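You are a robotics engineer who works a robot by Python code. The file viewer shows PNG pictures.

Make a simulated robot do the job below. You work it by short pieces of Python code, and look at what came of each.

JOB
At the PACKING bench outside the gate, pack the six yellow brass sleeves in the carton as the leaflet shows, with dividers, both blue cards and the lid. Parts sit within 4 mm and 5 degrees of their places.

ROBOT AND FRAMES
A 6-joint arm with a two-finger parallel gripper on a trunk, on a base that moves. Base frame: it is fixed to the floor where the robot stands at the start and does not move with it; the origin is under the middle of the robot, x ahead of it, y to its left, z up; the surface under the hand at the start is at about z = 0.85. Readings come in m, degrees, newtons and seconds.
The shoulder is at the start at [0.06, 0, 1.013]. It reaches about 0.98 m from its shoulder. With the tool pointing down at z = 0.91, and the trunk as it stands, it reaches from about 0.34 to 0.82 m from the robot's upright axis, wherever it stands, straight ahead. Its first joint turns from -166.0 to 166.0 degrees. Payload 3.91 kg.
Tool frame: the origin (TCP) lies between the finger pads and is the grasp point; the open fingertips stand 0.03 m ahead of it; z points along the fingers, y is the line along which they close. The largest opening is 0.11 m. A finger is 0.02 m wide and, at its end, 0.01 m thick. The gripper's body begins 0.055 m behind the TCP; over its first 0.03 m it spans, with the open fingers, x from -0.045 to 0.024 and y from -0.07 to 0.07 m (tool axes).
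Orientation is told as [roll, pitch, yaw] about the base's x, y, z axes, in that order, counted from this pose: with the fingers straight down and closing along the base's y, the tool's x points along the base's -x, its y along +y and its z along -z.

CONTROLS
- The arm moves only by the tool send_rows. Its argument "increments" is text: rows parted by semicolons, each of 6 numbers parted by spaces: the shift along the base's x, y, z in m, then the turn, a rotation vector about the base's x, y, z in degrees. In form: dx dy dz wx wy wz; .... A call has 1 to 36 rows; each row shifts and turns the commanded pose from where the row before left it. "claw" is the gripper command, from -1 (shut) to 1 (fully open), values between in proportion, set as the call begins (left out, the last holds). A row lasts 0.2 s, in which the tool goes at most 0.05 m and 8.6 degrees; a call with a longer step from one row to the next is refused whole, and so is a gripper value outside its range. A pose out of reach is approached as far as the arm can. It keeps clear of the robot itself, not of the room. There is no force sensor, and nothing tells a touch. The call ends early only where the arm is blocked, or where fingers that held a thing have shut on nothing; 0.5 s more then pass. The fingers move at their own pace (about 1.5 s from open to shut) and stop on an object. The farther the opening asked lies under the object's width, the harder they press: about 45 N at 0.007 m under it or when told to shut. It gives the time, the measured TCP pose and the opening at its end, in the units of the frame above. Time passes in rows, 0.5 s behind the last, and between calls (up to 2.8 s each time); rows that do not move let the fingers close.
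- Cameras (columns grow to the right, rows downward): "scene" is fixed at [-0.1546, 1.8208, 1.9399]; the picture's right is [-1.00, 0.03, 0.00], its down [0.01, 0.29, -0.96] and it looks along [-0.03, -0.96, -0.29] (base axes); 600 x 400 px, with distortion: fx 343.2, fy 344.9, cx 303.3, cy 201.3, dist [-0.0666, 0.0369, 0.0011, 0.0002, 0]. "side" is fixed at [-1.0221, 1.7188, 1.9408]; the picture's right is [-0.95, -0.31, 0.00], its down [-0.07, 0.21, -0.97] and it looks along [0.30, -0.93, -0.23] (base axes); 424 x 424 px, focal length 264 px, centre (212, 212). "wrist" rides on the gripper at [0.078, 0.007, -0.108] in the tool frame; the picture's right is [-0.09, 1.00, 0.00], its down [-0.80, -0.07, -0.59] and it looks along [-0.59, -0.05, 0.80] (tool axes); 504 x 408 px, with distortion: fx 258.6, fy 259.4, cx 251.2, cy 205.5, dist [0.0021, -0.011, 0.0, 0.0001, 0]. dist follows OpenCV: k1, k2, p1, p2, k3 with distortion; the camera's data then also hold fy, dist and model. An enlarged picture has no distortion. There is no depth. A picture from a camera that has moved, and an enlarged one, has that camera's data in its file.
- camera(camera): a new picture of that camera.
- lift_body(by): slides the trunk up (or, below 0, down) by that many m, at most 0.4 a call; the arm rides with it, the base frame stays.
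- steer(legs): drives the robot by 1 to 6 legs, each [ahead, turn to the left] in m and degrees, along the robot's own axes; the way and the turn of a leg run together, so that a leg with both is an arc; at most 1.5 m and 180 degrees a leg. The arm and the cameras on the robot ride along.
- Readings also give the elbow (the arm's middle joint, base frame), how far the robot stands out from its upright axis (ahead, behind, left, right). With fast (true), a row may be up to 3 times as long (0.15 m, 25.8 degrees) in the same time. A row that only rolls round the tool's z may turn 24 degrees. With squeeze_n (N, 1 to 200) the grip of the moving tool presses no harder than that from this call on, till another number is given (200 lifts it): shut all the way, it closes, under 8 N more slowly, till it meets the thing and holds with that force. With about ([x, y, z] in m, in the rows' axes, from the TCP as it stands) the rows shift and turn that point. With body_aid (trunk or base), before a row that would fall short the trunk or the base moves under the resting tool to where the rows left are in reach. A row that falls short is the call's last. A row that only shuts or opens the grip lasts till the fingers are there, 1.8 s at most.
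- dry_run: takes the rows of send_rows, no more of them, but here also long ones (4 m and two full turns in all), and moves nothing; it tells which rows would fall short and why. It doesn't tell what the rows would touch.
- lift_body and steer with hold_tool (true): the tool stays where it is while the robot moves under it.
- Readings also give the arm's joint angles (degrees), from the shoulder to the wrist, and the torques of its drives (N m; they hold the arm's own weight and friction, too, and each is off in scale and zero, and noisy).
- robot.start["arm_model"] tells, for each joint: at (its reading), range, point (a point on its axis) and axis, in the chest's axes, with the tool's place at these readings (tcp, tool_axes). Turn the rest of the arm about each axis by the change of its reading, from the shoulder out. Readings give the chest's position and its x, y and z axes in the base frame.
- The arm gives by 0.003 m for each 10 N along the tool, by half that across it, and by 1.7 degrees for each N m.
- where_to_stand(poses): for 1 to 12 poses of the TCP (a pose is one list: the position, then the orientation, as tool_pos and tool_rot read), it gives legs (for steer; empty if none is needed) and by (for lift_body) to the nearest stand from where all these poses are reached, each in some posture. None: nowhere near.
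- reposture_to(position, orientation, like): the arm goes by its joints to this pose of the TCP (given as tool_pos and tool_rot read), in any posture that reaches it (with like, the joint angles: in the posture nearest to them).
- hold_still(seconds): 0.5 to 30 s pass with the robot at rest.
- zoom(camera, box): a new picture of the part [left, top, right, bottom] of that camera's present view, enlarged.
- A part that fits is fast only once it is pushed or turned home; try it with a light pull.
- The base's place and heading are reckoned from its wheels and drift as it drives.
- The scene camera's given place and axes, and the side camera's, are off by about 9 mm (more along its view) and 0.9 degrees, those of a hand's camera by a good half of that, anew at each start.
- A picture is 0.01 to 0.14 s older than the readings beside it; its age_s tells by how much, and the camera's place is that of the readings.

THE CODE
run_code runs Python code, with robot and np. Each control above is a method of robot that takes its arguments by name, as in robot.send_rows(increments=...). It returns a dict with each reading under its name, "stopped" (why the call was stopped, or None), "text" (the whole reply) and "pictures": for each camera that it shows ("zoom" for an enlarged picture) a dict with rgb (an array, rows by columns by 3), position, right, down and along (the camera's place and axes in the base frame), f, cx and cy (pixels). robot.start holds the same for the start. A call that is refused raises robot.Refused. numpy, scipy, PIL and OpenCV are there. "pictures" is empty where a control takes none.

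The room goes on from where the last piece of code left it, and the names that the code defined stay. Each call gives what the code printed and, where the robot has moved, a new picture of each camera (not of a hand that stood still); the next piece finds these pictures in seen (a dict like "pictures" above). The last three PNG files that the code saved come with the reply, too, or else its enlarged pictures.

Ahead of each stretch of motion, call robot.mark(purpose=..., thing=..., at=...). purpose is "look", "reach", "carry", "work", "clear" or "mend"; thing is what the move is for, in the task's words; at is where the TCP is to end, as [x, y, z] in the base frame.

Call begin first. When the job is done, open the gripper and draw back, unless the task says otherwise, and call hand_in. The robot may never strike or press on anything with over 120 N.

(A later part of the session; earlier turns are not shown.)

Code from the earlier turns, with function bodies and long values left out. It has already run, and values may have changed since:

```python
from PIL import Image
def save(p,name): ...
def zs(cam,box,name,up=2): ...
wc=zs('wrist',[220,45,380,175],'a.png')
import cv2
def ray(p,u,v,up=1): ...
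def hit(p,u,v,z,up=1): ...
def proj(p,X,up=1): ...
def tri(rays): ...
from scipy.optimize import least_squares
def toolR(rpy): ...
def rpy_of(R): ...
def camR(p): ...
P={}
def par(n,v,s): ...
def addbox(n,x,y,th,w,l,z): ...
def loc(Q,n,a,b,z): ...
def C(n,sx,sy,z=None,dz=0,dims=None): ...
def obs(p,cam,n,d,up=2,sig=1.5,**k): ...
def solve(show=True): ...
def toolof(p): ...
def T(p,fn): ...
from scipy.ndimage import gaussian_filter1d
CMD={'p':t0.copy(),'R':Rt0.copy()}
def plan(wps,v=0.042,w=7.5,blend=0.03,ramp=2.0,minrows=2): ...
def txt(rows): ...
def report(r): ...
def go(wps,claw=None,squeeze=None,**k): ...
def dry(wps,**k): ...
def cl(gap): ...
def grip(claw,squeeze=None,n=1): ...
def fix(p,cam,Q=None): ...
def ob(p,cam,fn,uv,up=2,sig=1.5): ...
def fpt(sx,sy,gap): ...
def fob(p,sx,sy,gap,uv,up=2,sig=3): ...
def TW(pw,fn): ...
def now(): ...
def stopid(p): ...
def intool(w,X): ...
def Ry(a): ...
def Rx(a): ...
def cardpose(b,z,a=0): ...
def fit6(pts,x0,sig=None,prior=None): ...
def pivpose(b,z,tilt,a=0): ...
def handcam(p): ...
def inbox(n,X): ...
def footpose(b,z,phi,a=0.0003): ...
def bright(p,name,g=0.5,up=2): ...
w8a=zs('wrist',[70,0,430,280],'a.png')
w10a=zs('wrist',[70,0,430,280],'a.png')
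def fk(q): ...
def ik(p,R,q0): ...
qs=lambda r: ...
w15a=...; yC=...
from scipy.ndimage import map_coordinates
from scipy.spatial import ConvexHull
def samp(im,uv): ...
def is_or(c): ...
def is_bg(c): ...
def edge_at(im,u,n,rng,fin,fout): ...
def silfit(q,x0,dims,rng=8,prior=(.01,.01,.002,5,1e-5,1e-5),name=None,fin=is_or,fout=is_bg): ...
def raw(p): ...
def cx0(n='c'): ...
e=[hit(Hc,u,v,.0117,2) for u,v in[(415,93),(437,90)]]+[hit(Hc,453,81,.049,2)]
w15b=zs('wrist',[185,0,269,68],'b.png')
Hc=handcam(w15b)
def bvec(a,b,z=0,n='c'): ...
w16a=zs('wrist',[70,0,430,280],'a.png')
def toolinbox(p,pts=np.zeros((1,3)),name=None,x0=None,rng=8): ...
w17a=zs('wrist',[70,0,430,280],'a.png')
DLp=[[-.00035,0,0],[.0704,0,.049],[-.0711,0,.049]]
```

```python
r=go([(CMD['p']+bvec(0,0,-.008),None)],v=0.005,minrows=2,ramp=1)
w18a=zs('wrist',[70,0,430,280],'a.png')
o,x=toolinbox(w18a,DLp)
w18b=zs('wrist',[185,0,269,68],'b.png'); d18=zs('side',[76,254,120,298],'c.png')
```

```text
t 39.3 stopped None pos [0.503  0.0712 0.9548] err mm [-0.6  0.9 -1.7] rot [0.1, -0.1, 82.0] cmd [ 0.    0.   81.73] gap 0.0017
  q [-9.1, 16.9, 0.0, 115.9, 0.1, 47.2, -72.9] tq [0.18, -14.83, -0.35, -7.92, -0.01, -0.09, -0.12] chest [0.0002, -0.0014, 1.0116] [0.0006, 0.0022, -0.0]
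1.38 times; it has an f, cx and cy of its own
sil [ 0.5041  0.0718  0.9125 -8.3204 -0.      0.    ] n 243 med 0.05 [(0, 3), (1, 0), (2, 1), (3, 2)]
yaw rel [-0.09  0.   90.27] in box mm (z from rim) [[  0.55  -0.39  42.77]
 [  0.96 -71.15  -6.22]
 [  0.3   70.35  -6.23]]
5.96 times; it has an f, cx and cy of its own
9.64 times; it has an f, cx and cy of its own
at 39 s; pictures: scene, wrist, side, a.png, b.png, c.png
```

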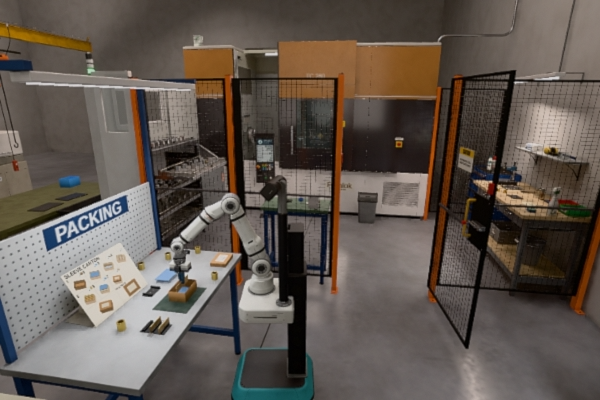

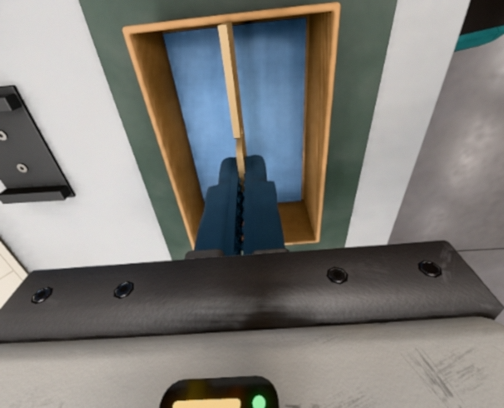

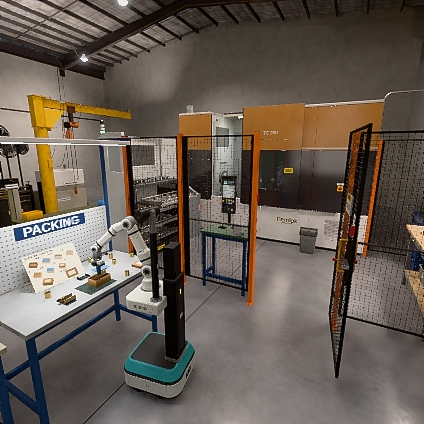

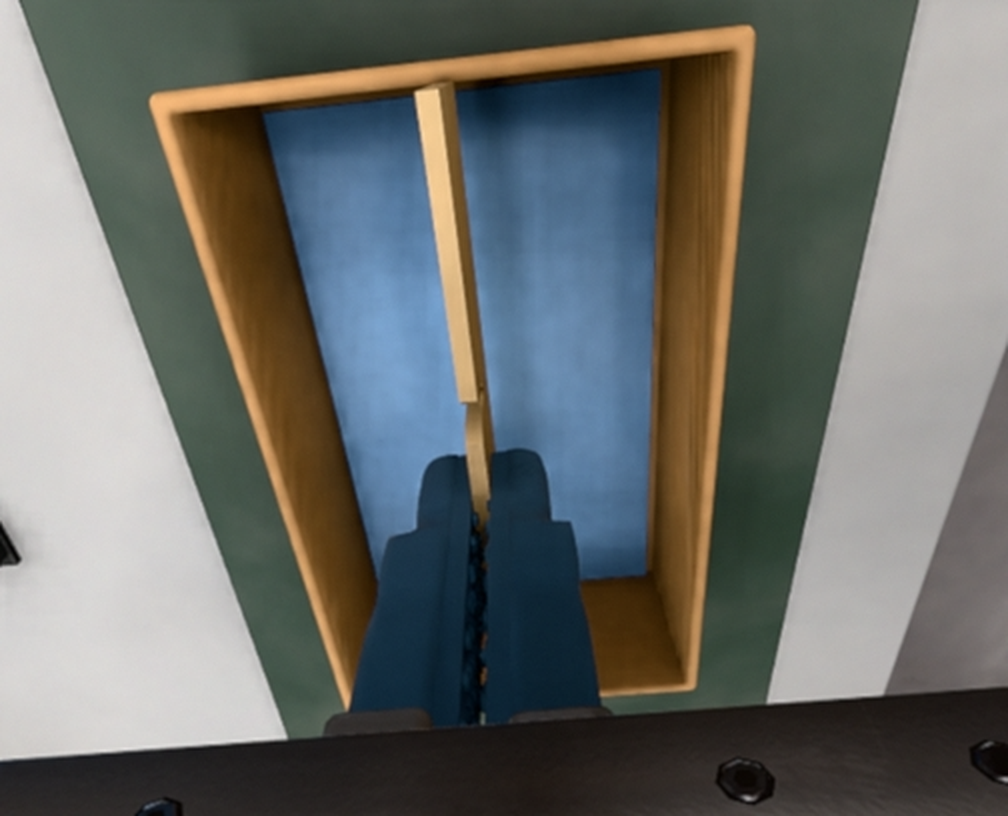

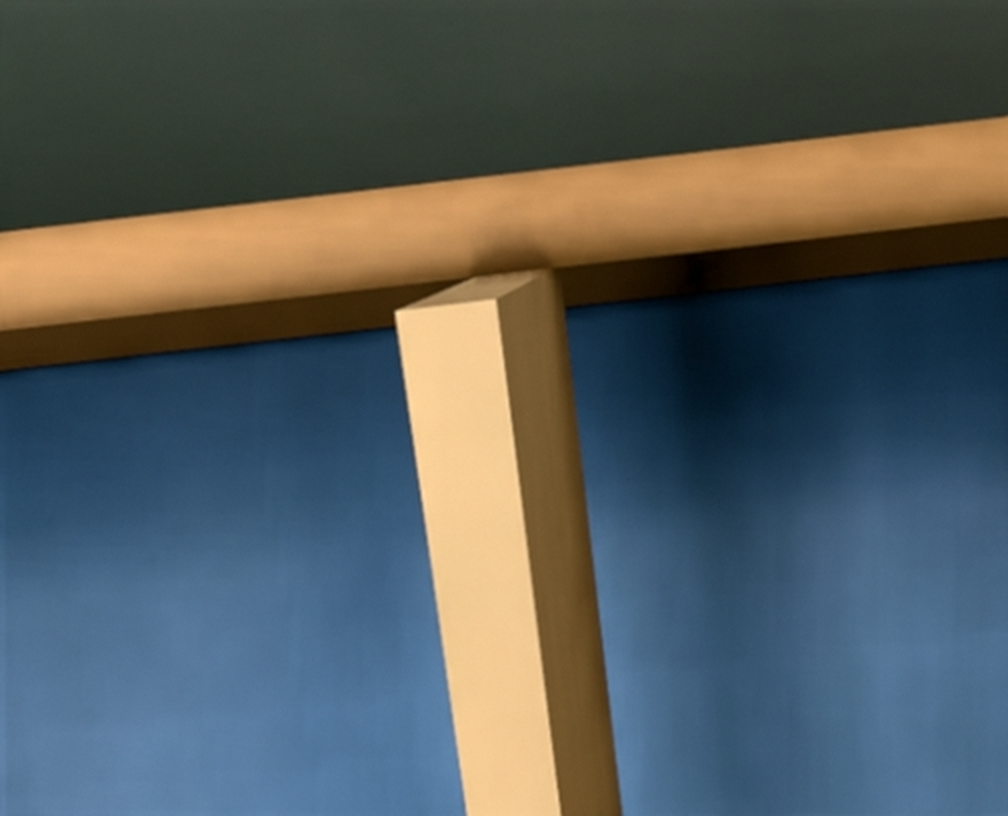

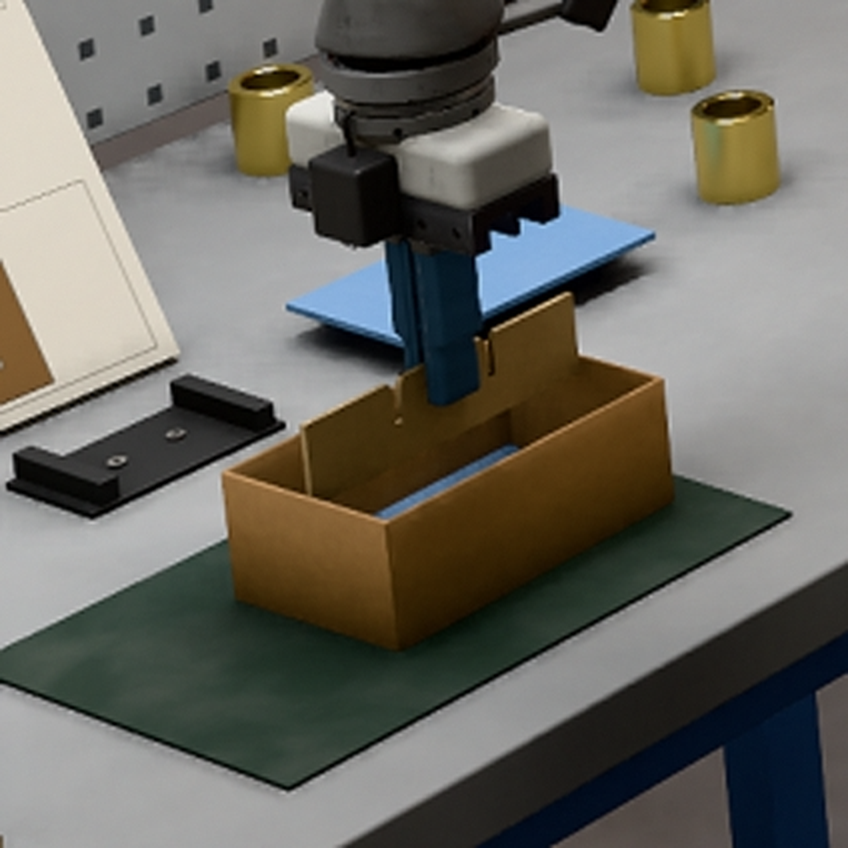

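```python
r=go([(CMD['p']+bvec(-.0005,.0002,-.0472),None)],v=0.012,ramp=2.5)
w19a=zs('wrist',[40,0,440,280],'a.png')
o,x=toolinbox(w19a,DLp)
w19b=zs('wrist',[185,0,269,68],'b.png'); s19=zs('scene',[160,268,210,308],'c.png')
```

```text
t 40.9 stopped None pos [0.5026 0.0711 0.91  ] err mm [-0.5  0.5  0.7] rot [0.0, 0.0, 82.0] cmd [ 0.    0.   81.73] gap 0.0017
  q [-9.2, 21.1, 0.0, 118.3, 0.0, 40.4, -72.8] tq [0.28, -12.39, -0.22, -6.07, 0.07, -0.13, -0.17] chest [-0.0003, -0.0015, 1.0118] [0.0006, 0.0022, -0.0]
1.24 times; it has an f, cx and cy of its own
sil [ 0.5032  0.0713  0.9143 -8.3188  0.      0.    ] n 245 med 0.06 [(0, 3), (1, 0), (2, 1)]
yaw rel [-0.05 -0.01 90.26] in box mm (z from rim) [[ -0.41  -0.42  -1.74]
 [ -0.04 -71.16 -50.75]
 [ -0.69  70.34 -50.73]]
5.96 times; it has an f, cx and cy of its own
9.68 times; it has an f, cx and cy of its own
at 41 s; pictures: scene, wrist, side, a.png, b.png, c.png
```

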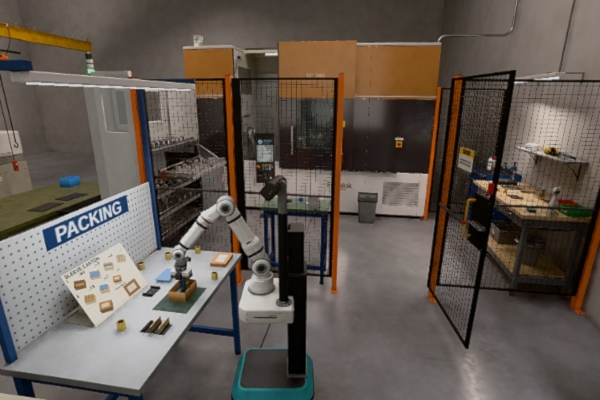

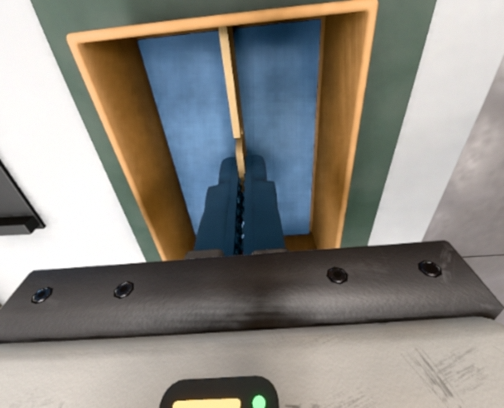

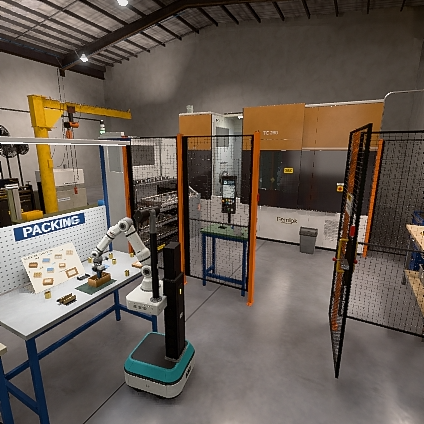

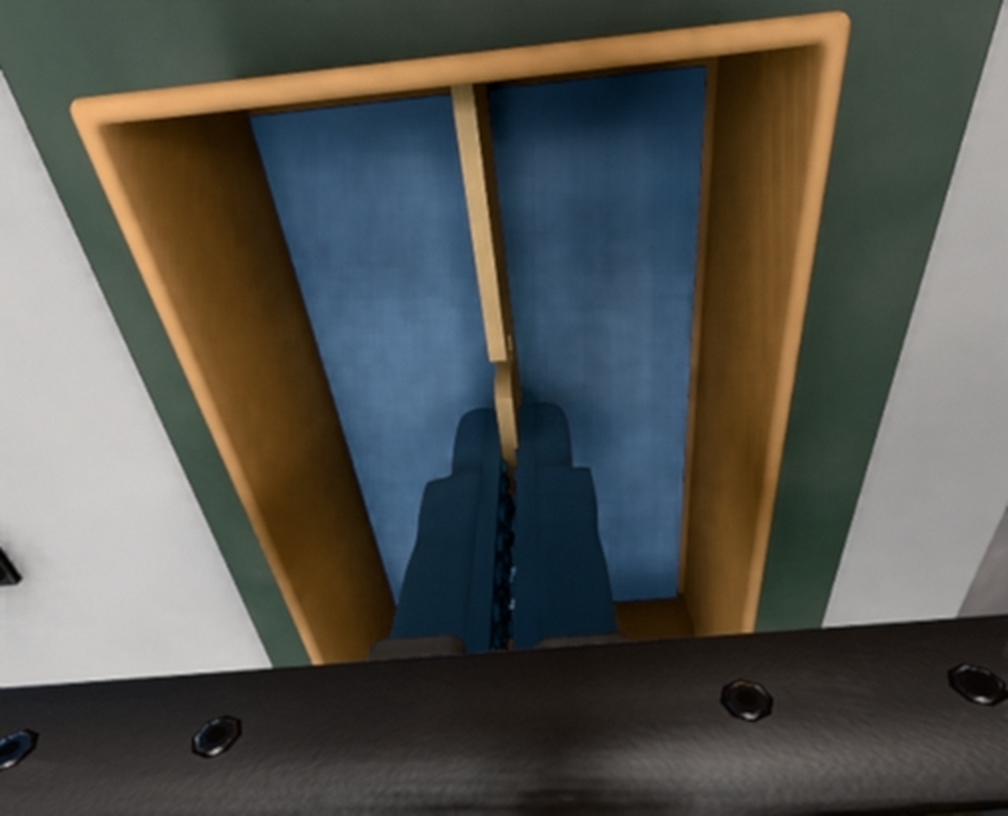

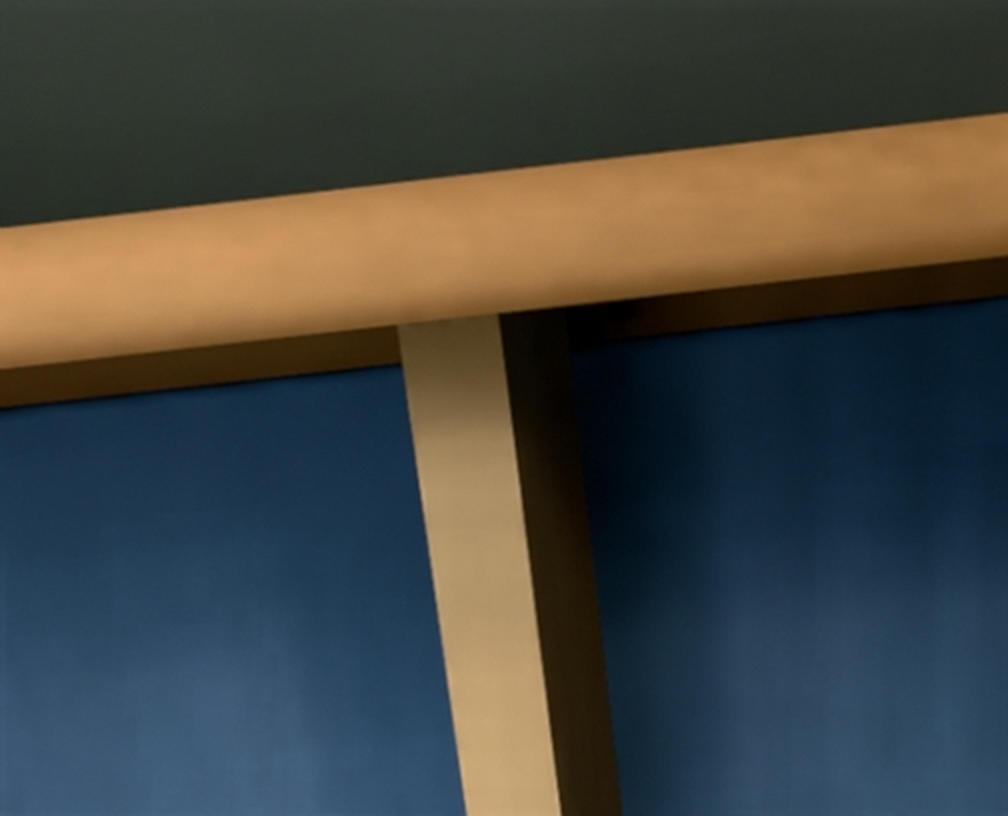

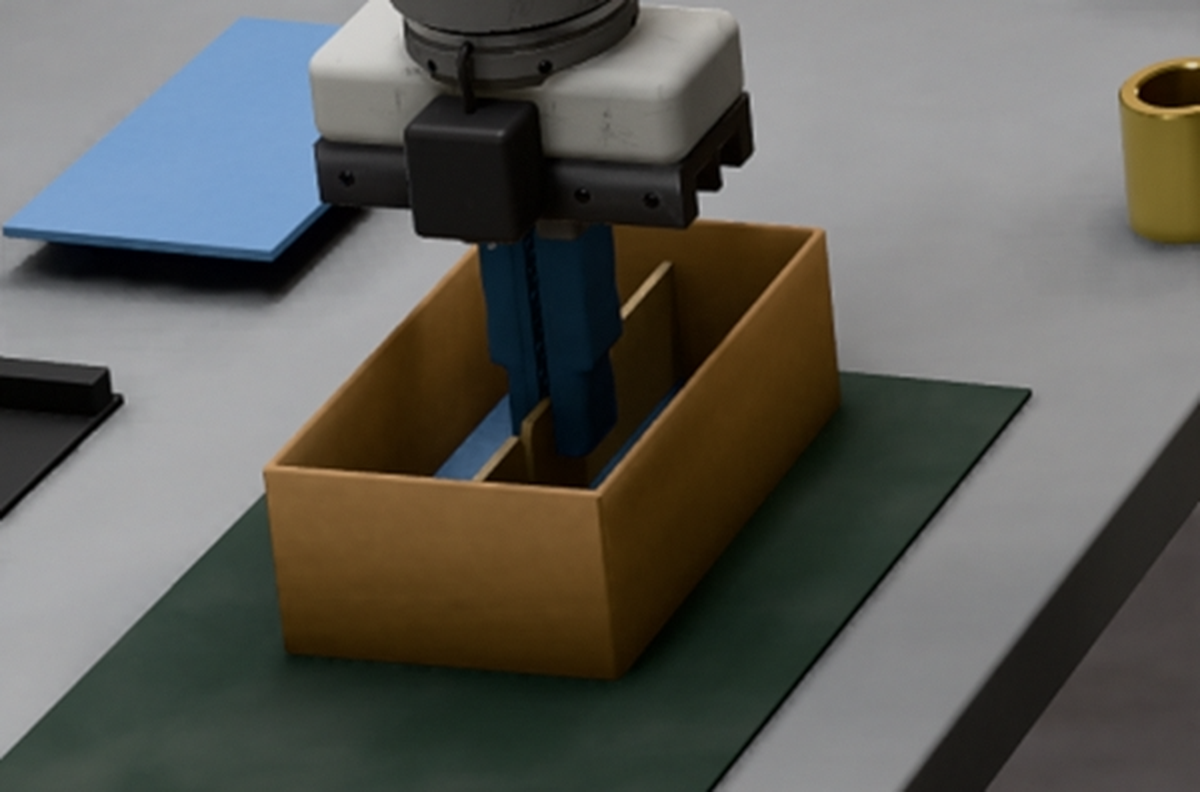

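```python
def is_bl(c): return (c[...,2]>1.3*c[...,0])&(c[...,2]>30)
def is_br(c): return (c[...,0]>c[...,2])
for p in (w8a,w10a,w17a):
    q=raw(p); n='k' if p is w8a else 'c'
    x=silfit(q,cx0(n),(.1,.1485,.0595))
    y=silfit(q,[x[0]+.001,x[1],x[2]-.052,x[3]],(.091,.1395,.003),fin=is_bl,fout=is_br,prior=(.01,.01,.004,5,1e-5,1e-2),name='a.png'); print('   card-rim',(y-x)[:4])
print(now() is None)
```

```text
sil [ 0.4279  0.0858  0.9116 21.0383 -0.      0.    ] n 266 med 0.16 [(0, 3), (1, 0), (2, 1), (3, 2)]
sil [ 0.4284  0.0877  0.8587 20.924  -0.      0.0003] n 199 med 0.1 [(0, 3), (2, 1), (3, 2), (5, 4)]
   card-rim [ 0.0005  0.0019 -0.0529 -0.1143]
sil [ 0.5052  0.0715  0.9129 -8.319   0.     -0.    ] n 265 med 0.07 [(0, 3), (1, 0), (2, 1), (3, 2)]
sil [ 0.5065  0.0727  0.8599 -8.2975 -0.      0.    ] n 192 med 0.09 [(0, 3), (2, 1), (3, 2), (5, 4)]
   card-rim [ 0.0013  0.0012 -0.053   0.0215]
sil [ 0.5043  0.0724  0.9136 -8.3932 -0.      0.    ] n 236 med 0.06 [(0, 3), (1, 0), (2, 1), (3, 2)]
sil [ 0.5055  0.0738  0.8606 -8.3858 -0.      0.0002] n 164 med 0.08 [(0, 3), (2, 1), (3, 2), (5, 4)]
   card-rim [ 0.0013  0.0015 -0.053   0.0074]
cam-tool [0.5027 0.0706 0.9125] err [-0.5  0.   3.2] [-0.05 -0.01 81.94]
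False
at 41 s; pictures: a.png
```

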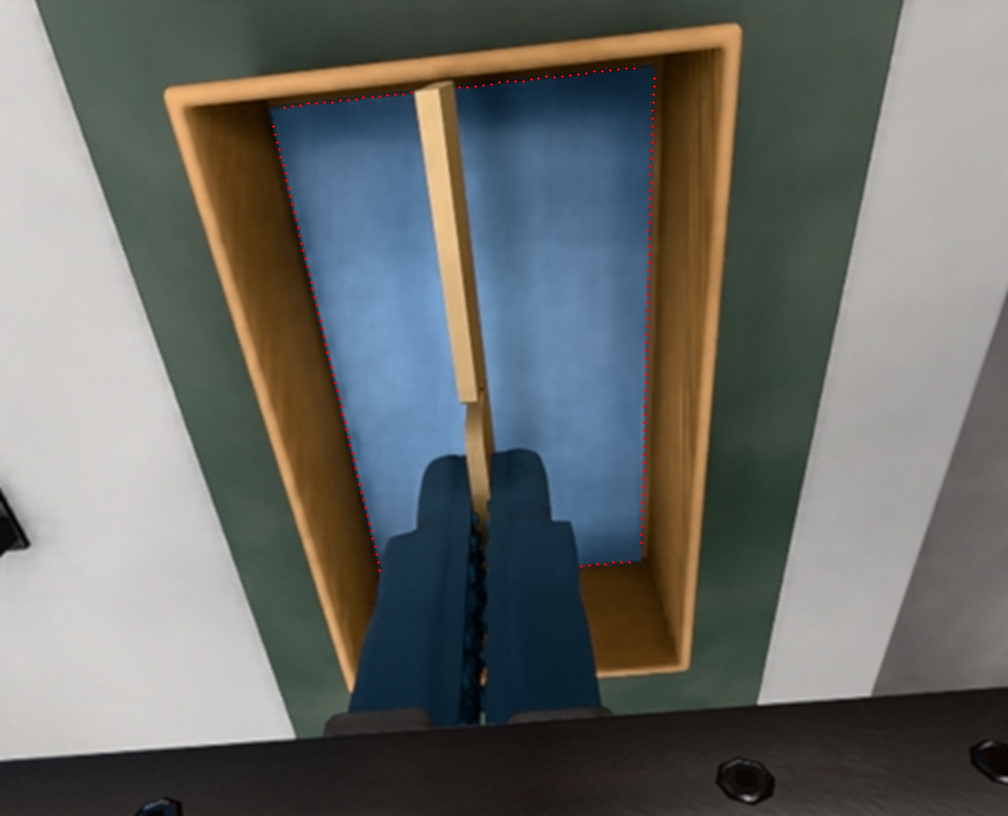

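```python
robot.mark(purpose='clear',thing='long divider',at=(CMD['p']+[0,0,.058]).tolist())
r=grip(cl(0.022),squeeze=200)
r=go([(CMD['p']+[0,0,.058],None)],v=0.025)
w20a=zs('wrist',[70,0,430,280],'a.png')
o,x=toolinbox(w20a)
s20=zs('scene',[160,268,210,308],'b.png')
```

```text
t 41.7 stopped None pos [0.5043 0.0721 0.9077] err mm [ 1.2  1.5 -1.6] rot [0.1, 0.0, 82.0] cmd [ 0.    0.   81.73] gap 0.0216
  q [-9.2, 21.3, 0.0, 118.4, 0.0, 40.2, -72.8] tq [-0.02, -16.17, -0.31, -7.41, 0.02, -0.08, -0.15] chest [0.0001, -0.0015, 1.0116] [0.0006, 0.0022, -0.0]
t 43.2 stopped None pos [0.5028 0.0733 0.9673] err mm [-0.3  2.7  0. ] rot [0.0, 0.0, 82.0] cmd [ 0.    0.   81.73] gap 0.0216
  q [-9.4, 15.9, 0.0, 115.3, 0.0, 48.7, -72.6] tq [0.34, -14.26, -0.29, -8.52, 0.01, 0.04, -0.14] chest [0.0001, -0.0015, 1.0116] [0.0006, 0.0022, -0.0]
1.38 times; it has an f, cx and cy of its own
sil [ 0.5047  0.0712  0.9144 -8.3527 -0.      0.    ] n 227 med 0.05 [(0, 3), (1, 0), (2, 1), (3, 2)]
yaw rel [-0.06  0.07 90.29] in box mm (z from rim) [[-0.33  0.94 53.6 ]]
9.68 times; it has an f, cx and cy of its own
at 43 s; pictures: scene, wrist, side, a.png, b.png
```

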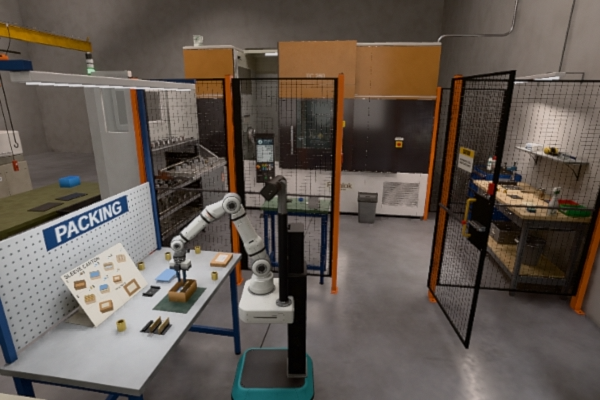

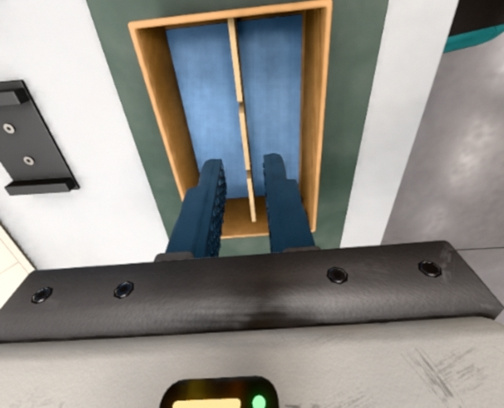

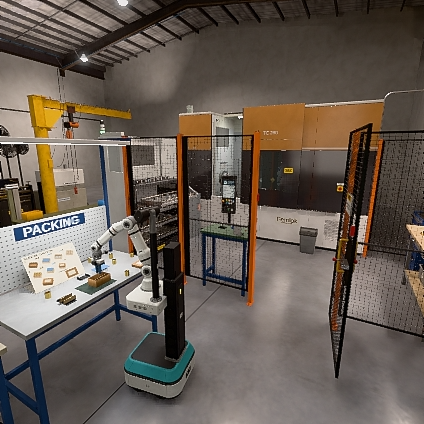

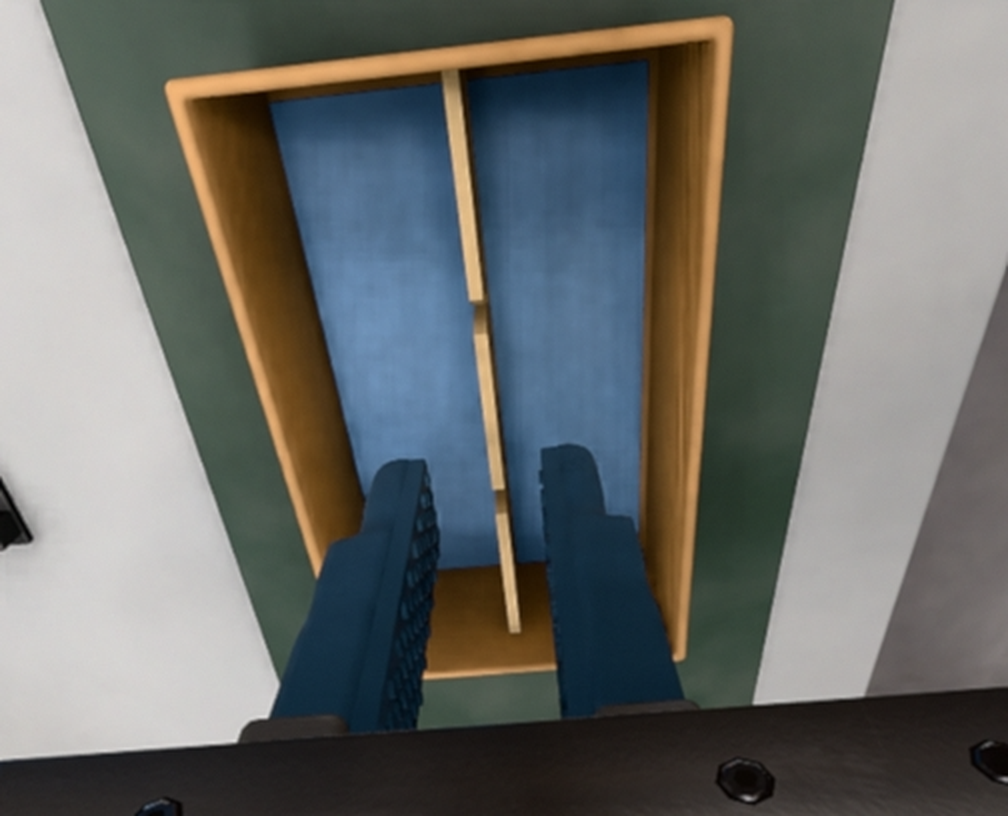

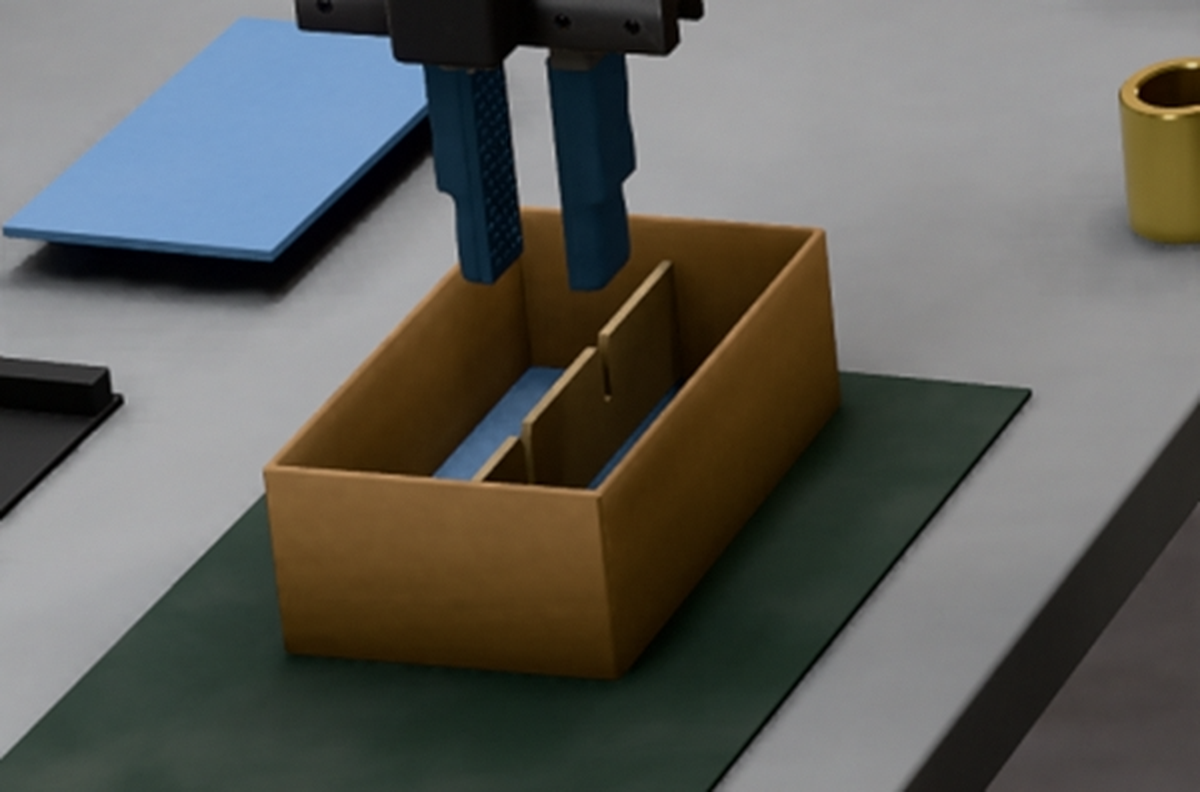

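```python
def boxhit(p,x,uvs,dz,up=2):
    q=raw(p); c,s=np.cos(np.radians(x[3])),np.sin(np.radians(x[3])); d=np.array([hit(q,u,v,x[2]+dz,up) for u,v in uvs])-x[:3]
    return np.round(np.c_[d[:,:2]@[c,s],d[:,:2]@[-s,c]]*1000,2)
print(boxhit(w20a,x,[(450,71),(476,300),(482,335),(498,489),(502,513),(514,632)],-.015))
def setc(x): P['c_x'],P['c_y'],P['c_th']=x[0],x[1],np.radians(x[3])
setc([.5042,.0715,0,-8.35])
g=loc(P,'D1',0,0,0.9055)+[-.0007,-.001,0]
robot.mark(purpose='reach',thing='first short divider',at=g.tolist())
r=go([(g+[0,0,.05],[0,0,79.9]),(g,None)],v=0.04,blend=0.02,ramp=2.5)
w21a=zs('wrist',[140,0,440,260],'a.png')
```

```text
[[ -0.08 -70.8 ]
 [ -0.1  -28.23]
 [ -0.58 -20.26]
 [ -0.27  20.77]
 [ -0.63  28.3 ]
 [ -0.25  71.24]]
t 46.0 stopped None pos [0.5468 0.3737 0.9042] err mm [ 1.4  0.1 -1.3] rot [0.2, -0.1, 79.8] cmd [ 0.   0.  79.9] gap 0.0216
  q [-37.4, 40.6, 0.0, 84.6, 0.3, 54.8, -42.5] tq [0.13, -22.48, -0.36, -8.8, -0.02, -0.11, -0.15] chest [0.0001, -0.0014, 1.0116] [0.0006, 0.0022, -0.0]
1.56 times; it has an f, cx and cy of its own
at 46 s; pictures: scene, wrist, side, a.png
```

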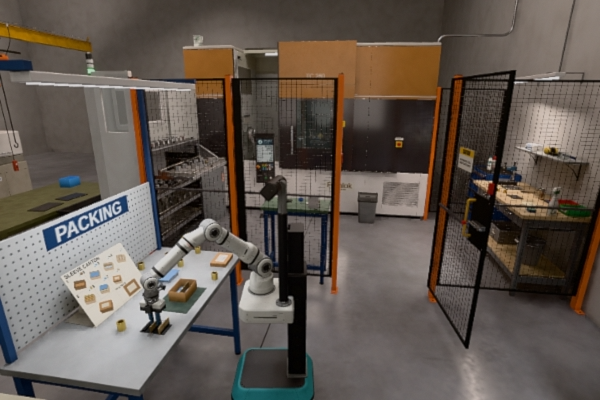

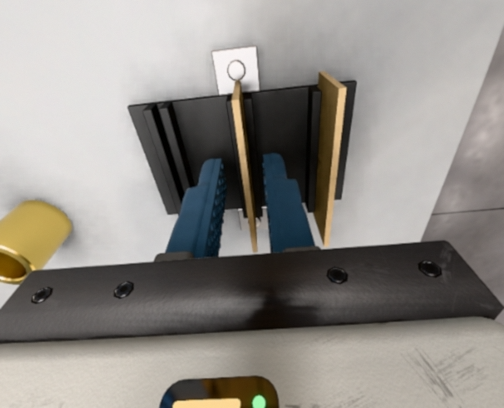

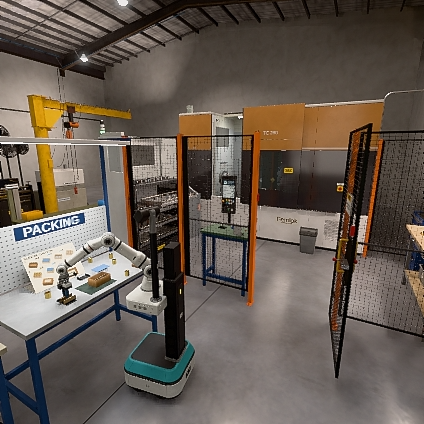

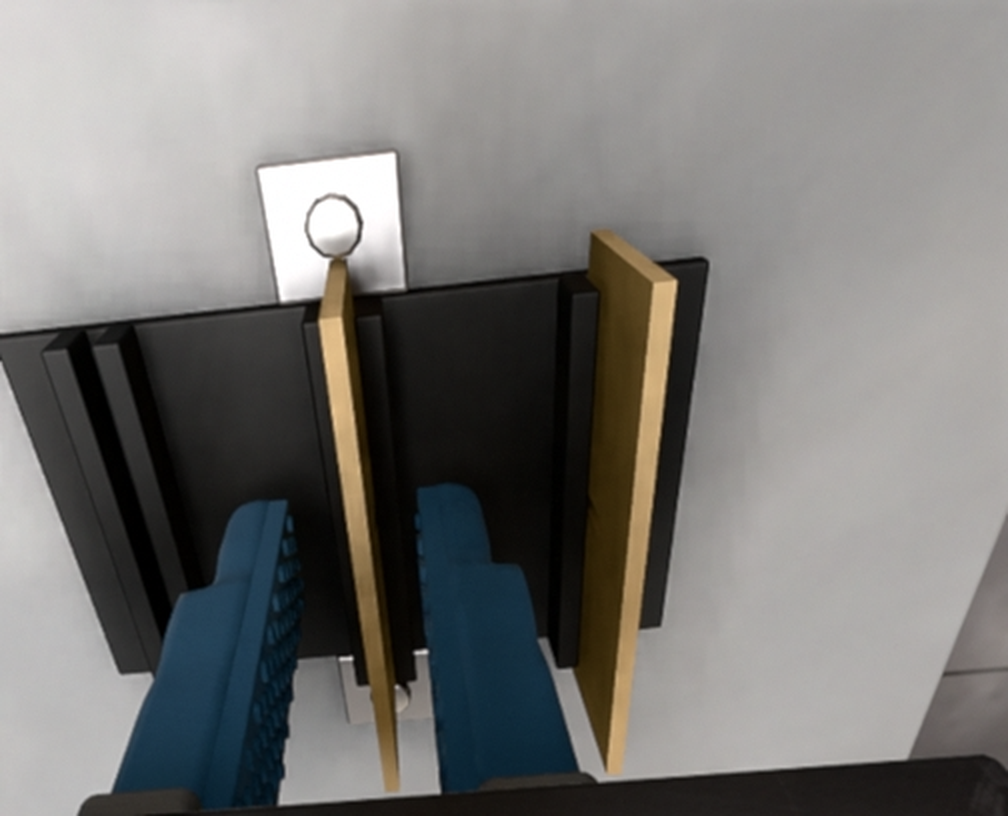

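```python
Hc=handcam(w21a)
for z in (.011,.012,.013): print(z,[hit(Hc,u,v,z,2) for u,v in[(330,319),(392,792),(665,280),(615,772)]],[hit(Hc,u,v,z+.038,2) for u,v in[(338,258),(600,231)]])
```

```text
0.011 [array([0.0445, 0.0015, 0.011 ]), array([-0.0473,  0.0018,  0.011 ]), array([0.045 , 0.0457, 0.011 ]), array([-0.0463,  0.0463,  0.011 ])] [array([0.0447, 0.0013, 0.049 ]), array([0.0445, 0.0459, 0.049 ])]
0.012 [array([0.0442, 0.0014, 0.012 ]), array([-0.0484,  0.0017,  0.012 ]), array([0.0448, 0.0461, 0.012 ]), array([-0.0473,  0.0466,  0.012 ])] [array([0.0445, 0.0012, 0.05  ]), array([0.0443, 0.0461, 0.05  ])]
0.013 [array([0.044 , 0.0013, 0.013 ]), array([-0.0494,  0.0016,  0.013 ]), array([0.0445, 0.0464, 0.013 ]), array([-0.0484,  0.0469,  0.013 ])] [array([0.0443, 0.0012, 0.051 ]), array([0.0441, 0.0464, 0.051 ])]
at 46 s; pictures: none, as the robot has not moved
```

```python
r=go([(CMD['p']+bvec(-.0012,.0012,0,'D1'),None)],claw=-1,squeeze=40,minrows=2,ramp=1)
if r['finger_gap']>0.004: r=grip(-1)
assert r['finger_gap']<0.004
yS=np.degrees(P['c_th'])
robot.mark(purpose='carry',thing='first short divider',at=loc(P,'c',0,-.0243,0.911).tolist())
p0=CMD['p'].copy()
r=go([(p0+[0,0,0.03],None),(p0+[0,0,0.085],None),(loc(P,'c',0,-.0243,0.992),[0,0,yS]),(loc(P,'c',0,-.0243,0.973),None)],v=0.035,blend=0.025,ramp=2.5)
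w22a=zs('wrist',[60,20,460,280],'a.png'); w22b=zs('wrist',[190,60,290,170],'b.png'); s22=zs('scene',[160,262,210,302],'c.png')
o,x=toolinbox(w22a)
```

```text
t 47.3 stopped None pos [0.5442 0.3755 0.9047] err mm [-0.2  0.5 -0.8] rot [0.1, 0.0, 79.9] cmd [ 0.   0.  79.9] gap 0.0016
  q [-37.7, 40.6, 0.0, 84.6, 0.1, 54.9, -42.2] tq [-1.29, -22.43, -0.39, -8.71, 0.32, -0.19, -0.06] chest [0.0001, -0.0016, 1.0116] [0.0006, 0.0022, -0.0]
t 51.2 stopped None pos [0.4998 0.0478 0.9724] err mm [-0.9  0.3 -0.6] rot [-0.2, 0.0, -8.5] cmd [ 0.    0.   -8.35] gap 0.0016
  q [-6.3, 14.6, 0.0, 116.2, -0.2, 49.2, 14.9] tq [-0.3, -13.73, -0.44, -8.49, -0.05, -0.12, -0.1] chest [0.0001, -0.0014, 1.0116] [0.0006, 0.0022, -0.0]
1.24 times; it has an f, cx and cy of its own
3.72 times; it has an f, cx and cy of its own
9.68 times; it has an f, cx and cy of its own
sil [ 0.5036  0.0706  0.9143 -8.2559  0.     -0.    ] n 198 med 0.13 [(0, 4), (1, 0), (2, 1), (3, 2), (4, 7), (7, 3)]
yaw rel [-0.25  0.02 -0.22] in box mm (z from rim) [[  0.28 -24.78  58.77]]
at 51 s; pictures: scene, wrist, side, a.png, b.png, c.png
```

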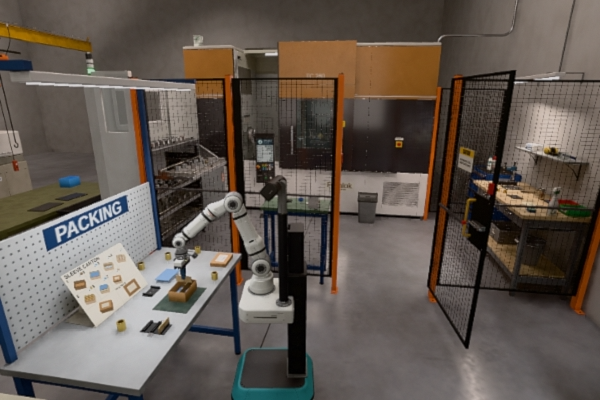

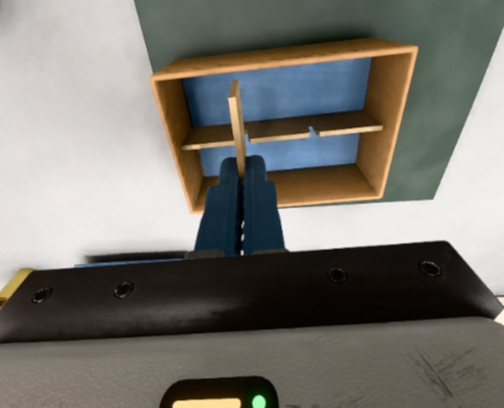

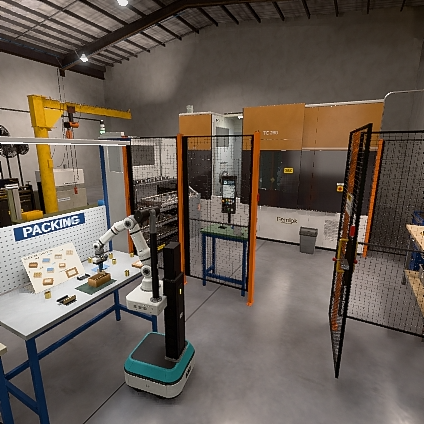

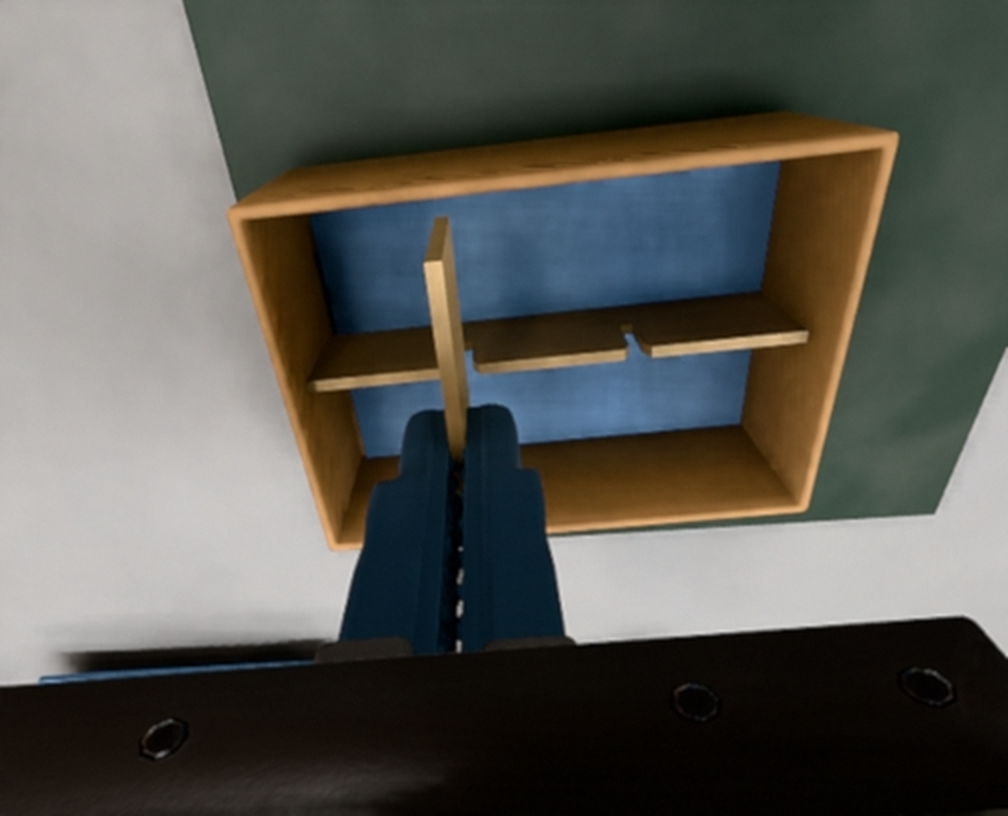

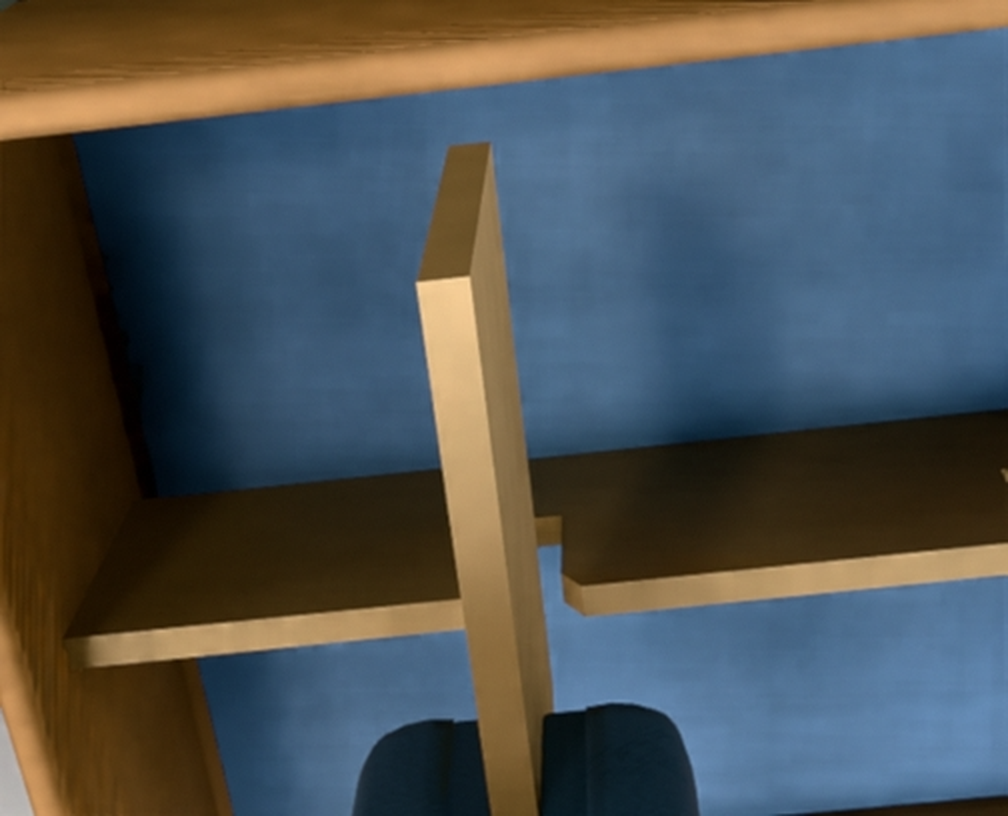

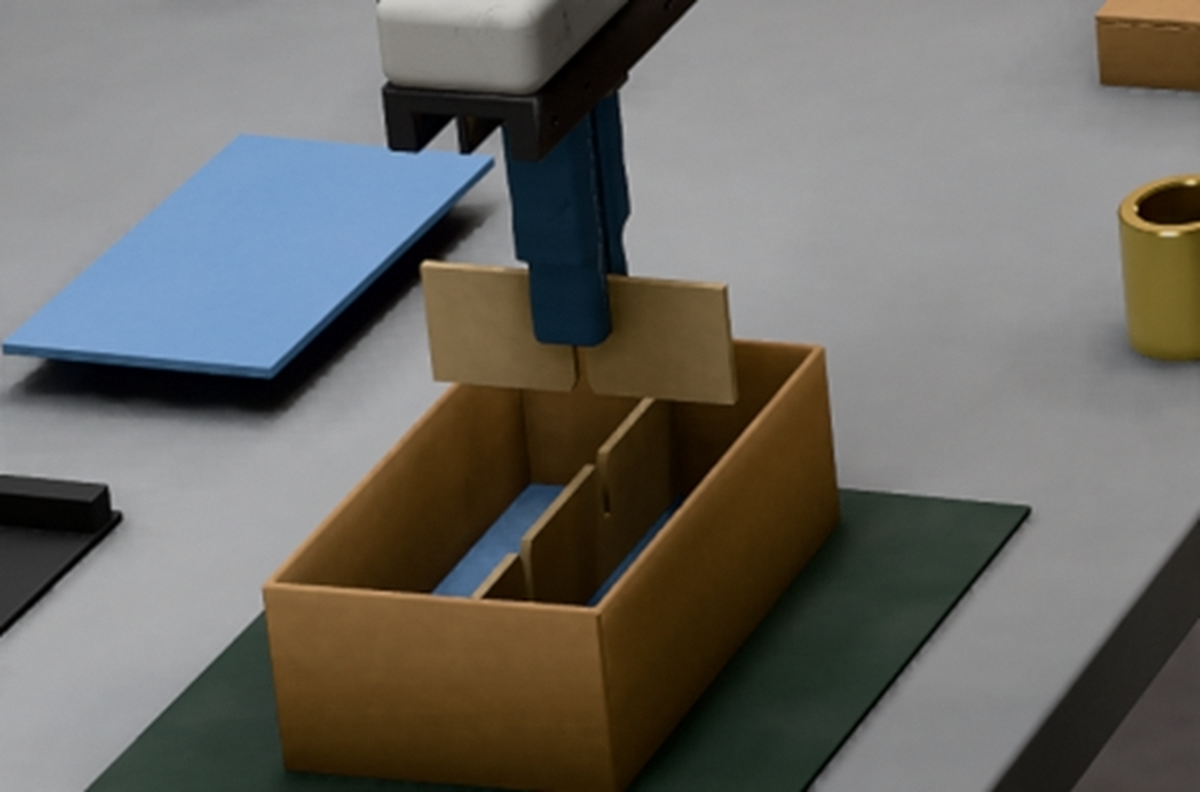

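```python
Hc=handcam(w22b)
for z in (.011,.012,.013): print(z,hit(Hc,443,279,z,2),hit(Hc,470,144,z+.038,2))
def dpts(xe,zt=.0122): return [[xe-.0465,0,zt+.038],[xe,0,zt+.038],[xe-.093,0,zt+.038]]
xe=hit(Hc,470,144,.0502,2)[0]
o,x=toolinbox(w22a,dpts(xe),'a.png')
# scene check
q=fix(s22,'scene'); xs=silfit(q,cx0(),(.1,.1485,.0595),prior=(.01,.0003,.002,5,1e-5,1e-5),name='b.png')
def planehit(q,x,uvs,b,up=2):
    c,s=np.cos(np.radians(x[3])),np.sin(np.radians(x[3])); n=np.array([-s,c,0]); out=[]
    for u,v in uvs:
        o,d=ray(q,u,v,up); X=o+d*((x[:3]-o)@n+b)/(d@n)-x[:3]; out.append([X@[c,s,0],X[2]])
    return np.round(np.array(out)*1000,2)
print(planehit(q,xs,[(420,264),(724,287),(433,380),(734,404)],o[0,1]+.0015))
```

```text
0.011 [0.0456 0.0003 0.011 ] [0.0453 0.0002 0.049 ]
0.012 [0.0453 0.0002 0.012 ] [0.0451 0.0001 0.05  ]
0.013 [0.0451 0.0001 0.013 ] [0.0449 0.0001 0.051 ]
sil [ 0.5036  0.0706  0.9143 -8.2559  0.     -0.    ] n 198 med 0.13 [(0, 4), (1, 0), (2, 1), (3, 2), (4, 7), (7, 3)]
yaw rel [-0.25  0.02 -0.22] in box mm (z from rim) [[  1.73 -25.     8.57]
 [-44.77 -24.82   8.59]
 [ 48.23 -25.19   8.56]]
sil [ 0.5041  0.0715  0.9123 -8.3601 -0.     -0.    ] n 63 med 0.18 [(0, 4), (1, 0), (2, 1), (6, 2)]
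[[ 47.49  48.29]
 [-46.38  47.92]
 [ 47.6    9.93]
 [-45.83   9.37]]
at 51 s; pictures: a.png, b.png
```

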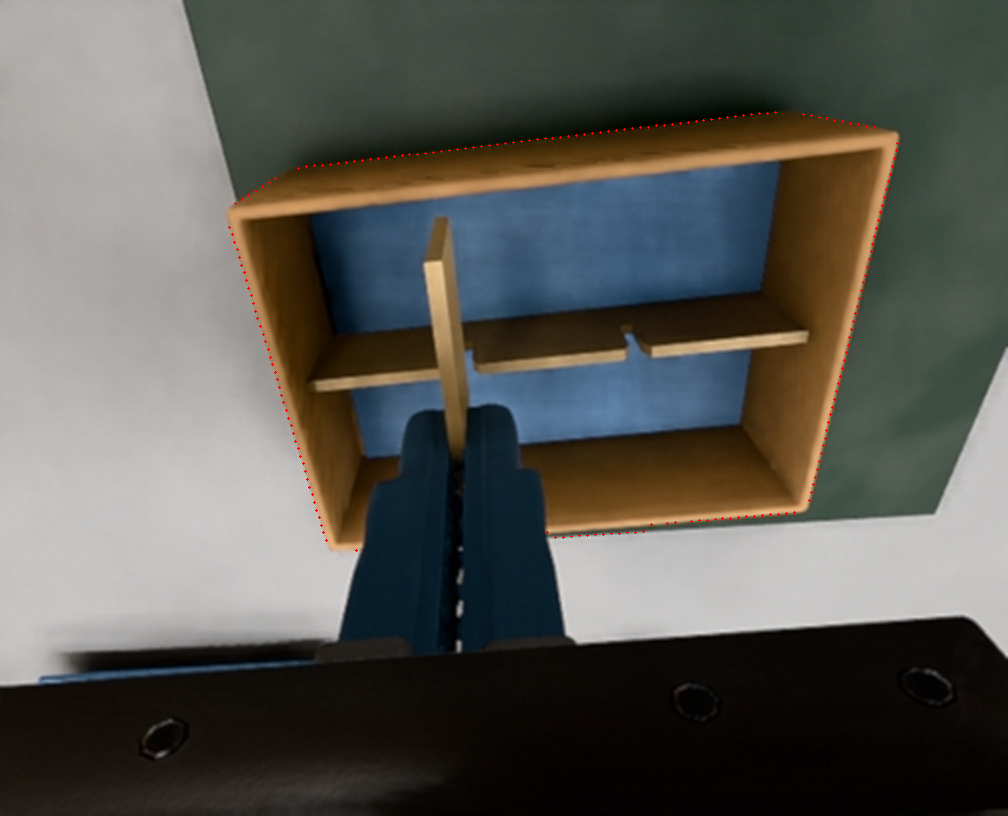

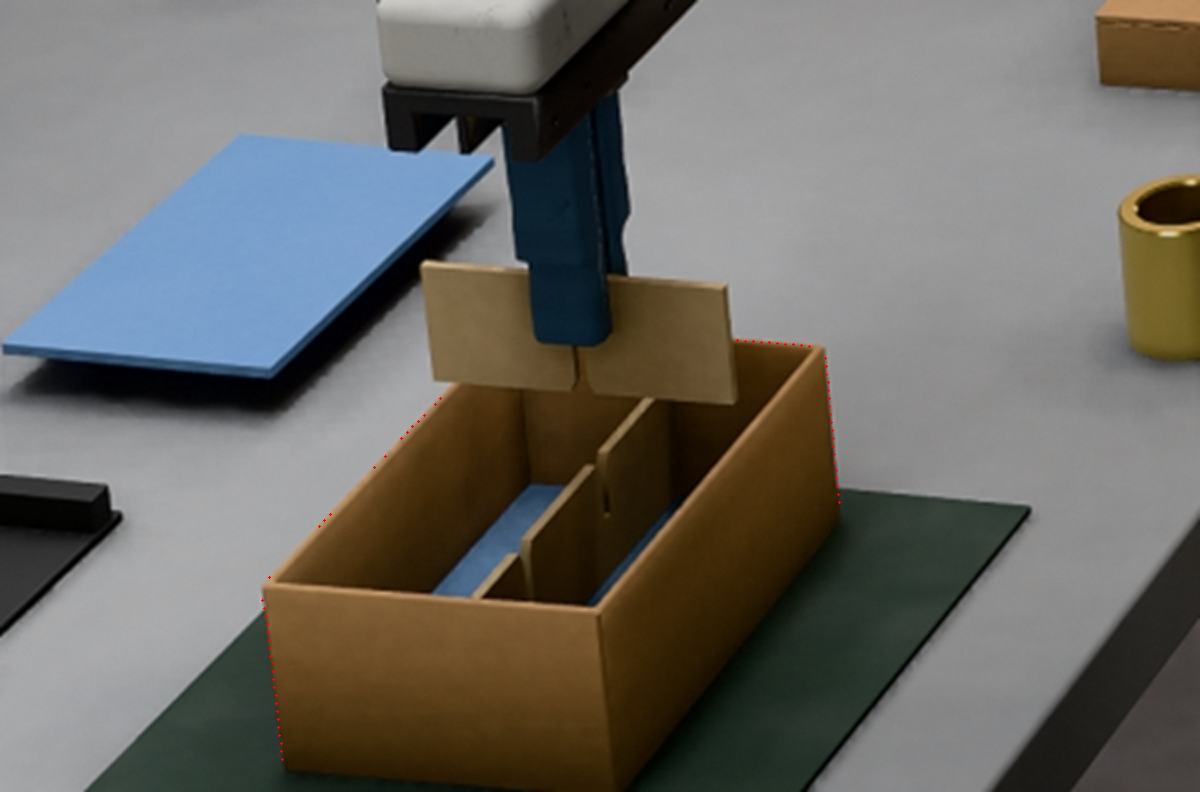

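```python
print(boxhit(w22b,x,[(100,131),(500,84),(900,38)],-.0003))
print(boxhit(w22b,x,[(66,638),(76,668),(455,598),(460,630),(582,585),(584,615),(1000,544),(1000,576)],-.015))
print(boxhit(w22b,x,[(562,516),(562,545)],-.034),boxhit(w22b,x,[(562,574)],-.017))
print(boxhit(w22b,x,[(160,497),(700,442),(1000,411)],-.053))
print(boxhit(w22a,x,[(600,521),(600,528),(780,505),(780,513)],0))
```

```text
[[-46.87 -53.27]
 [-47.01 -22.53]
 [-47.08   7.47]]
[[ -0.86 -71.37]
 [  2.31 -71.21]
 [ -1.06 -33.23]
 [  2.22 -33.2 ]
 [ -1.12 -20.97]
 [  1.91 -21.09]
 [ -1.14  18.7 ]
 [  2.04  18.78]]
[[ -1.03 -23.02]
 [  2.05 -23.36]] [[ -1.61 -22.86]]
[[ -0.82 -68.81]
 [ -0.85  -7.74]
 [ -0.91  25.35]]
[[46.83 11.45]
 [49.53 11.48]
 [46.43 65.76]
 [49.47 66.29]]
at 51 s; pictures: none, as the robot has not moved
```

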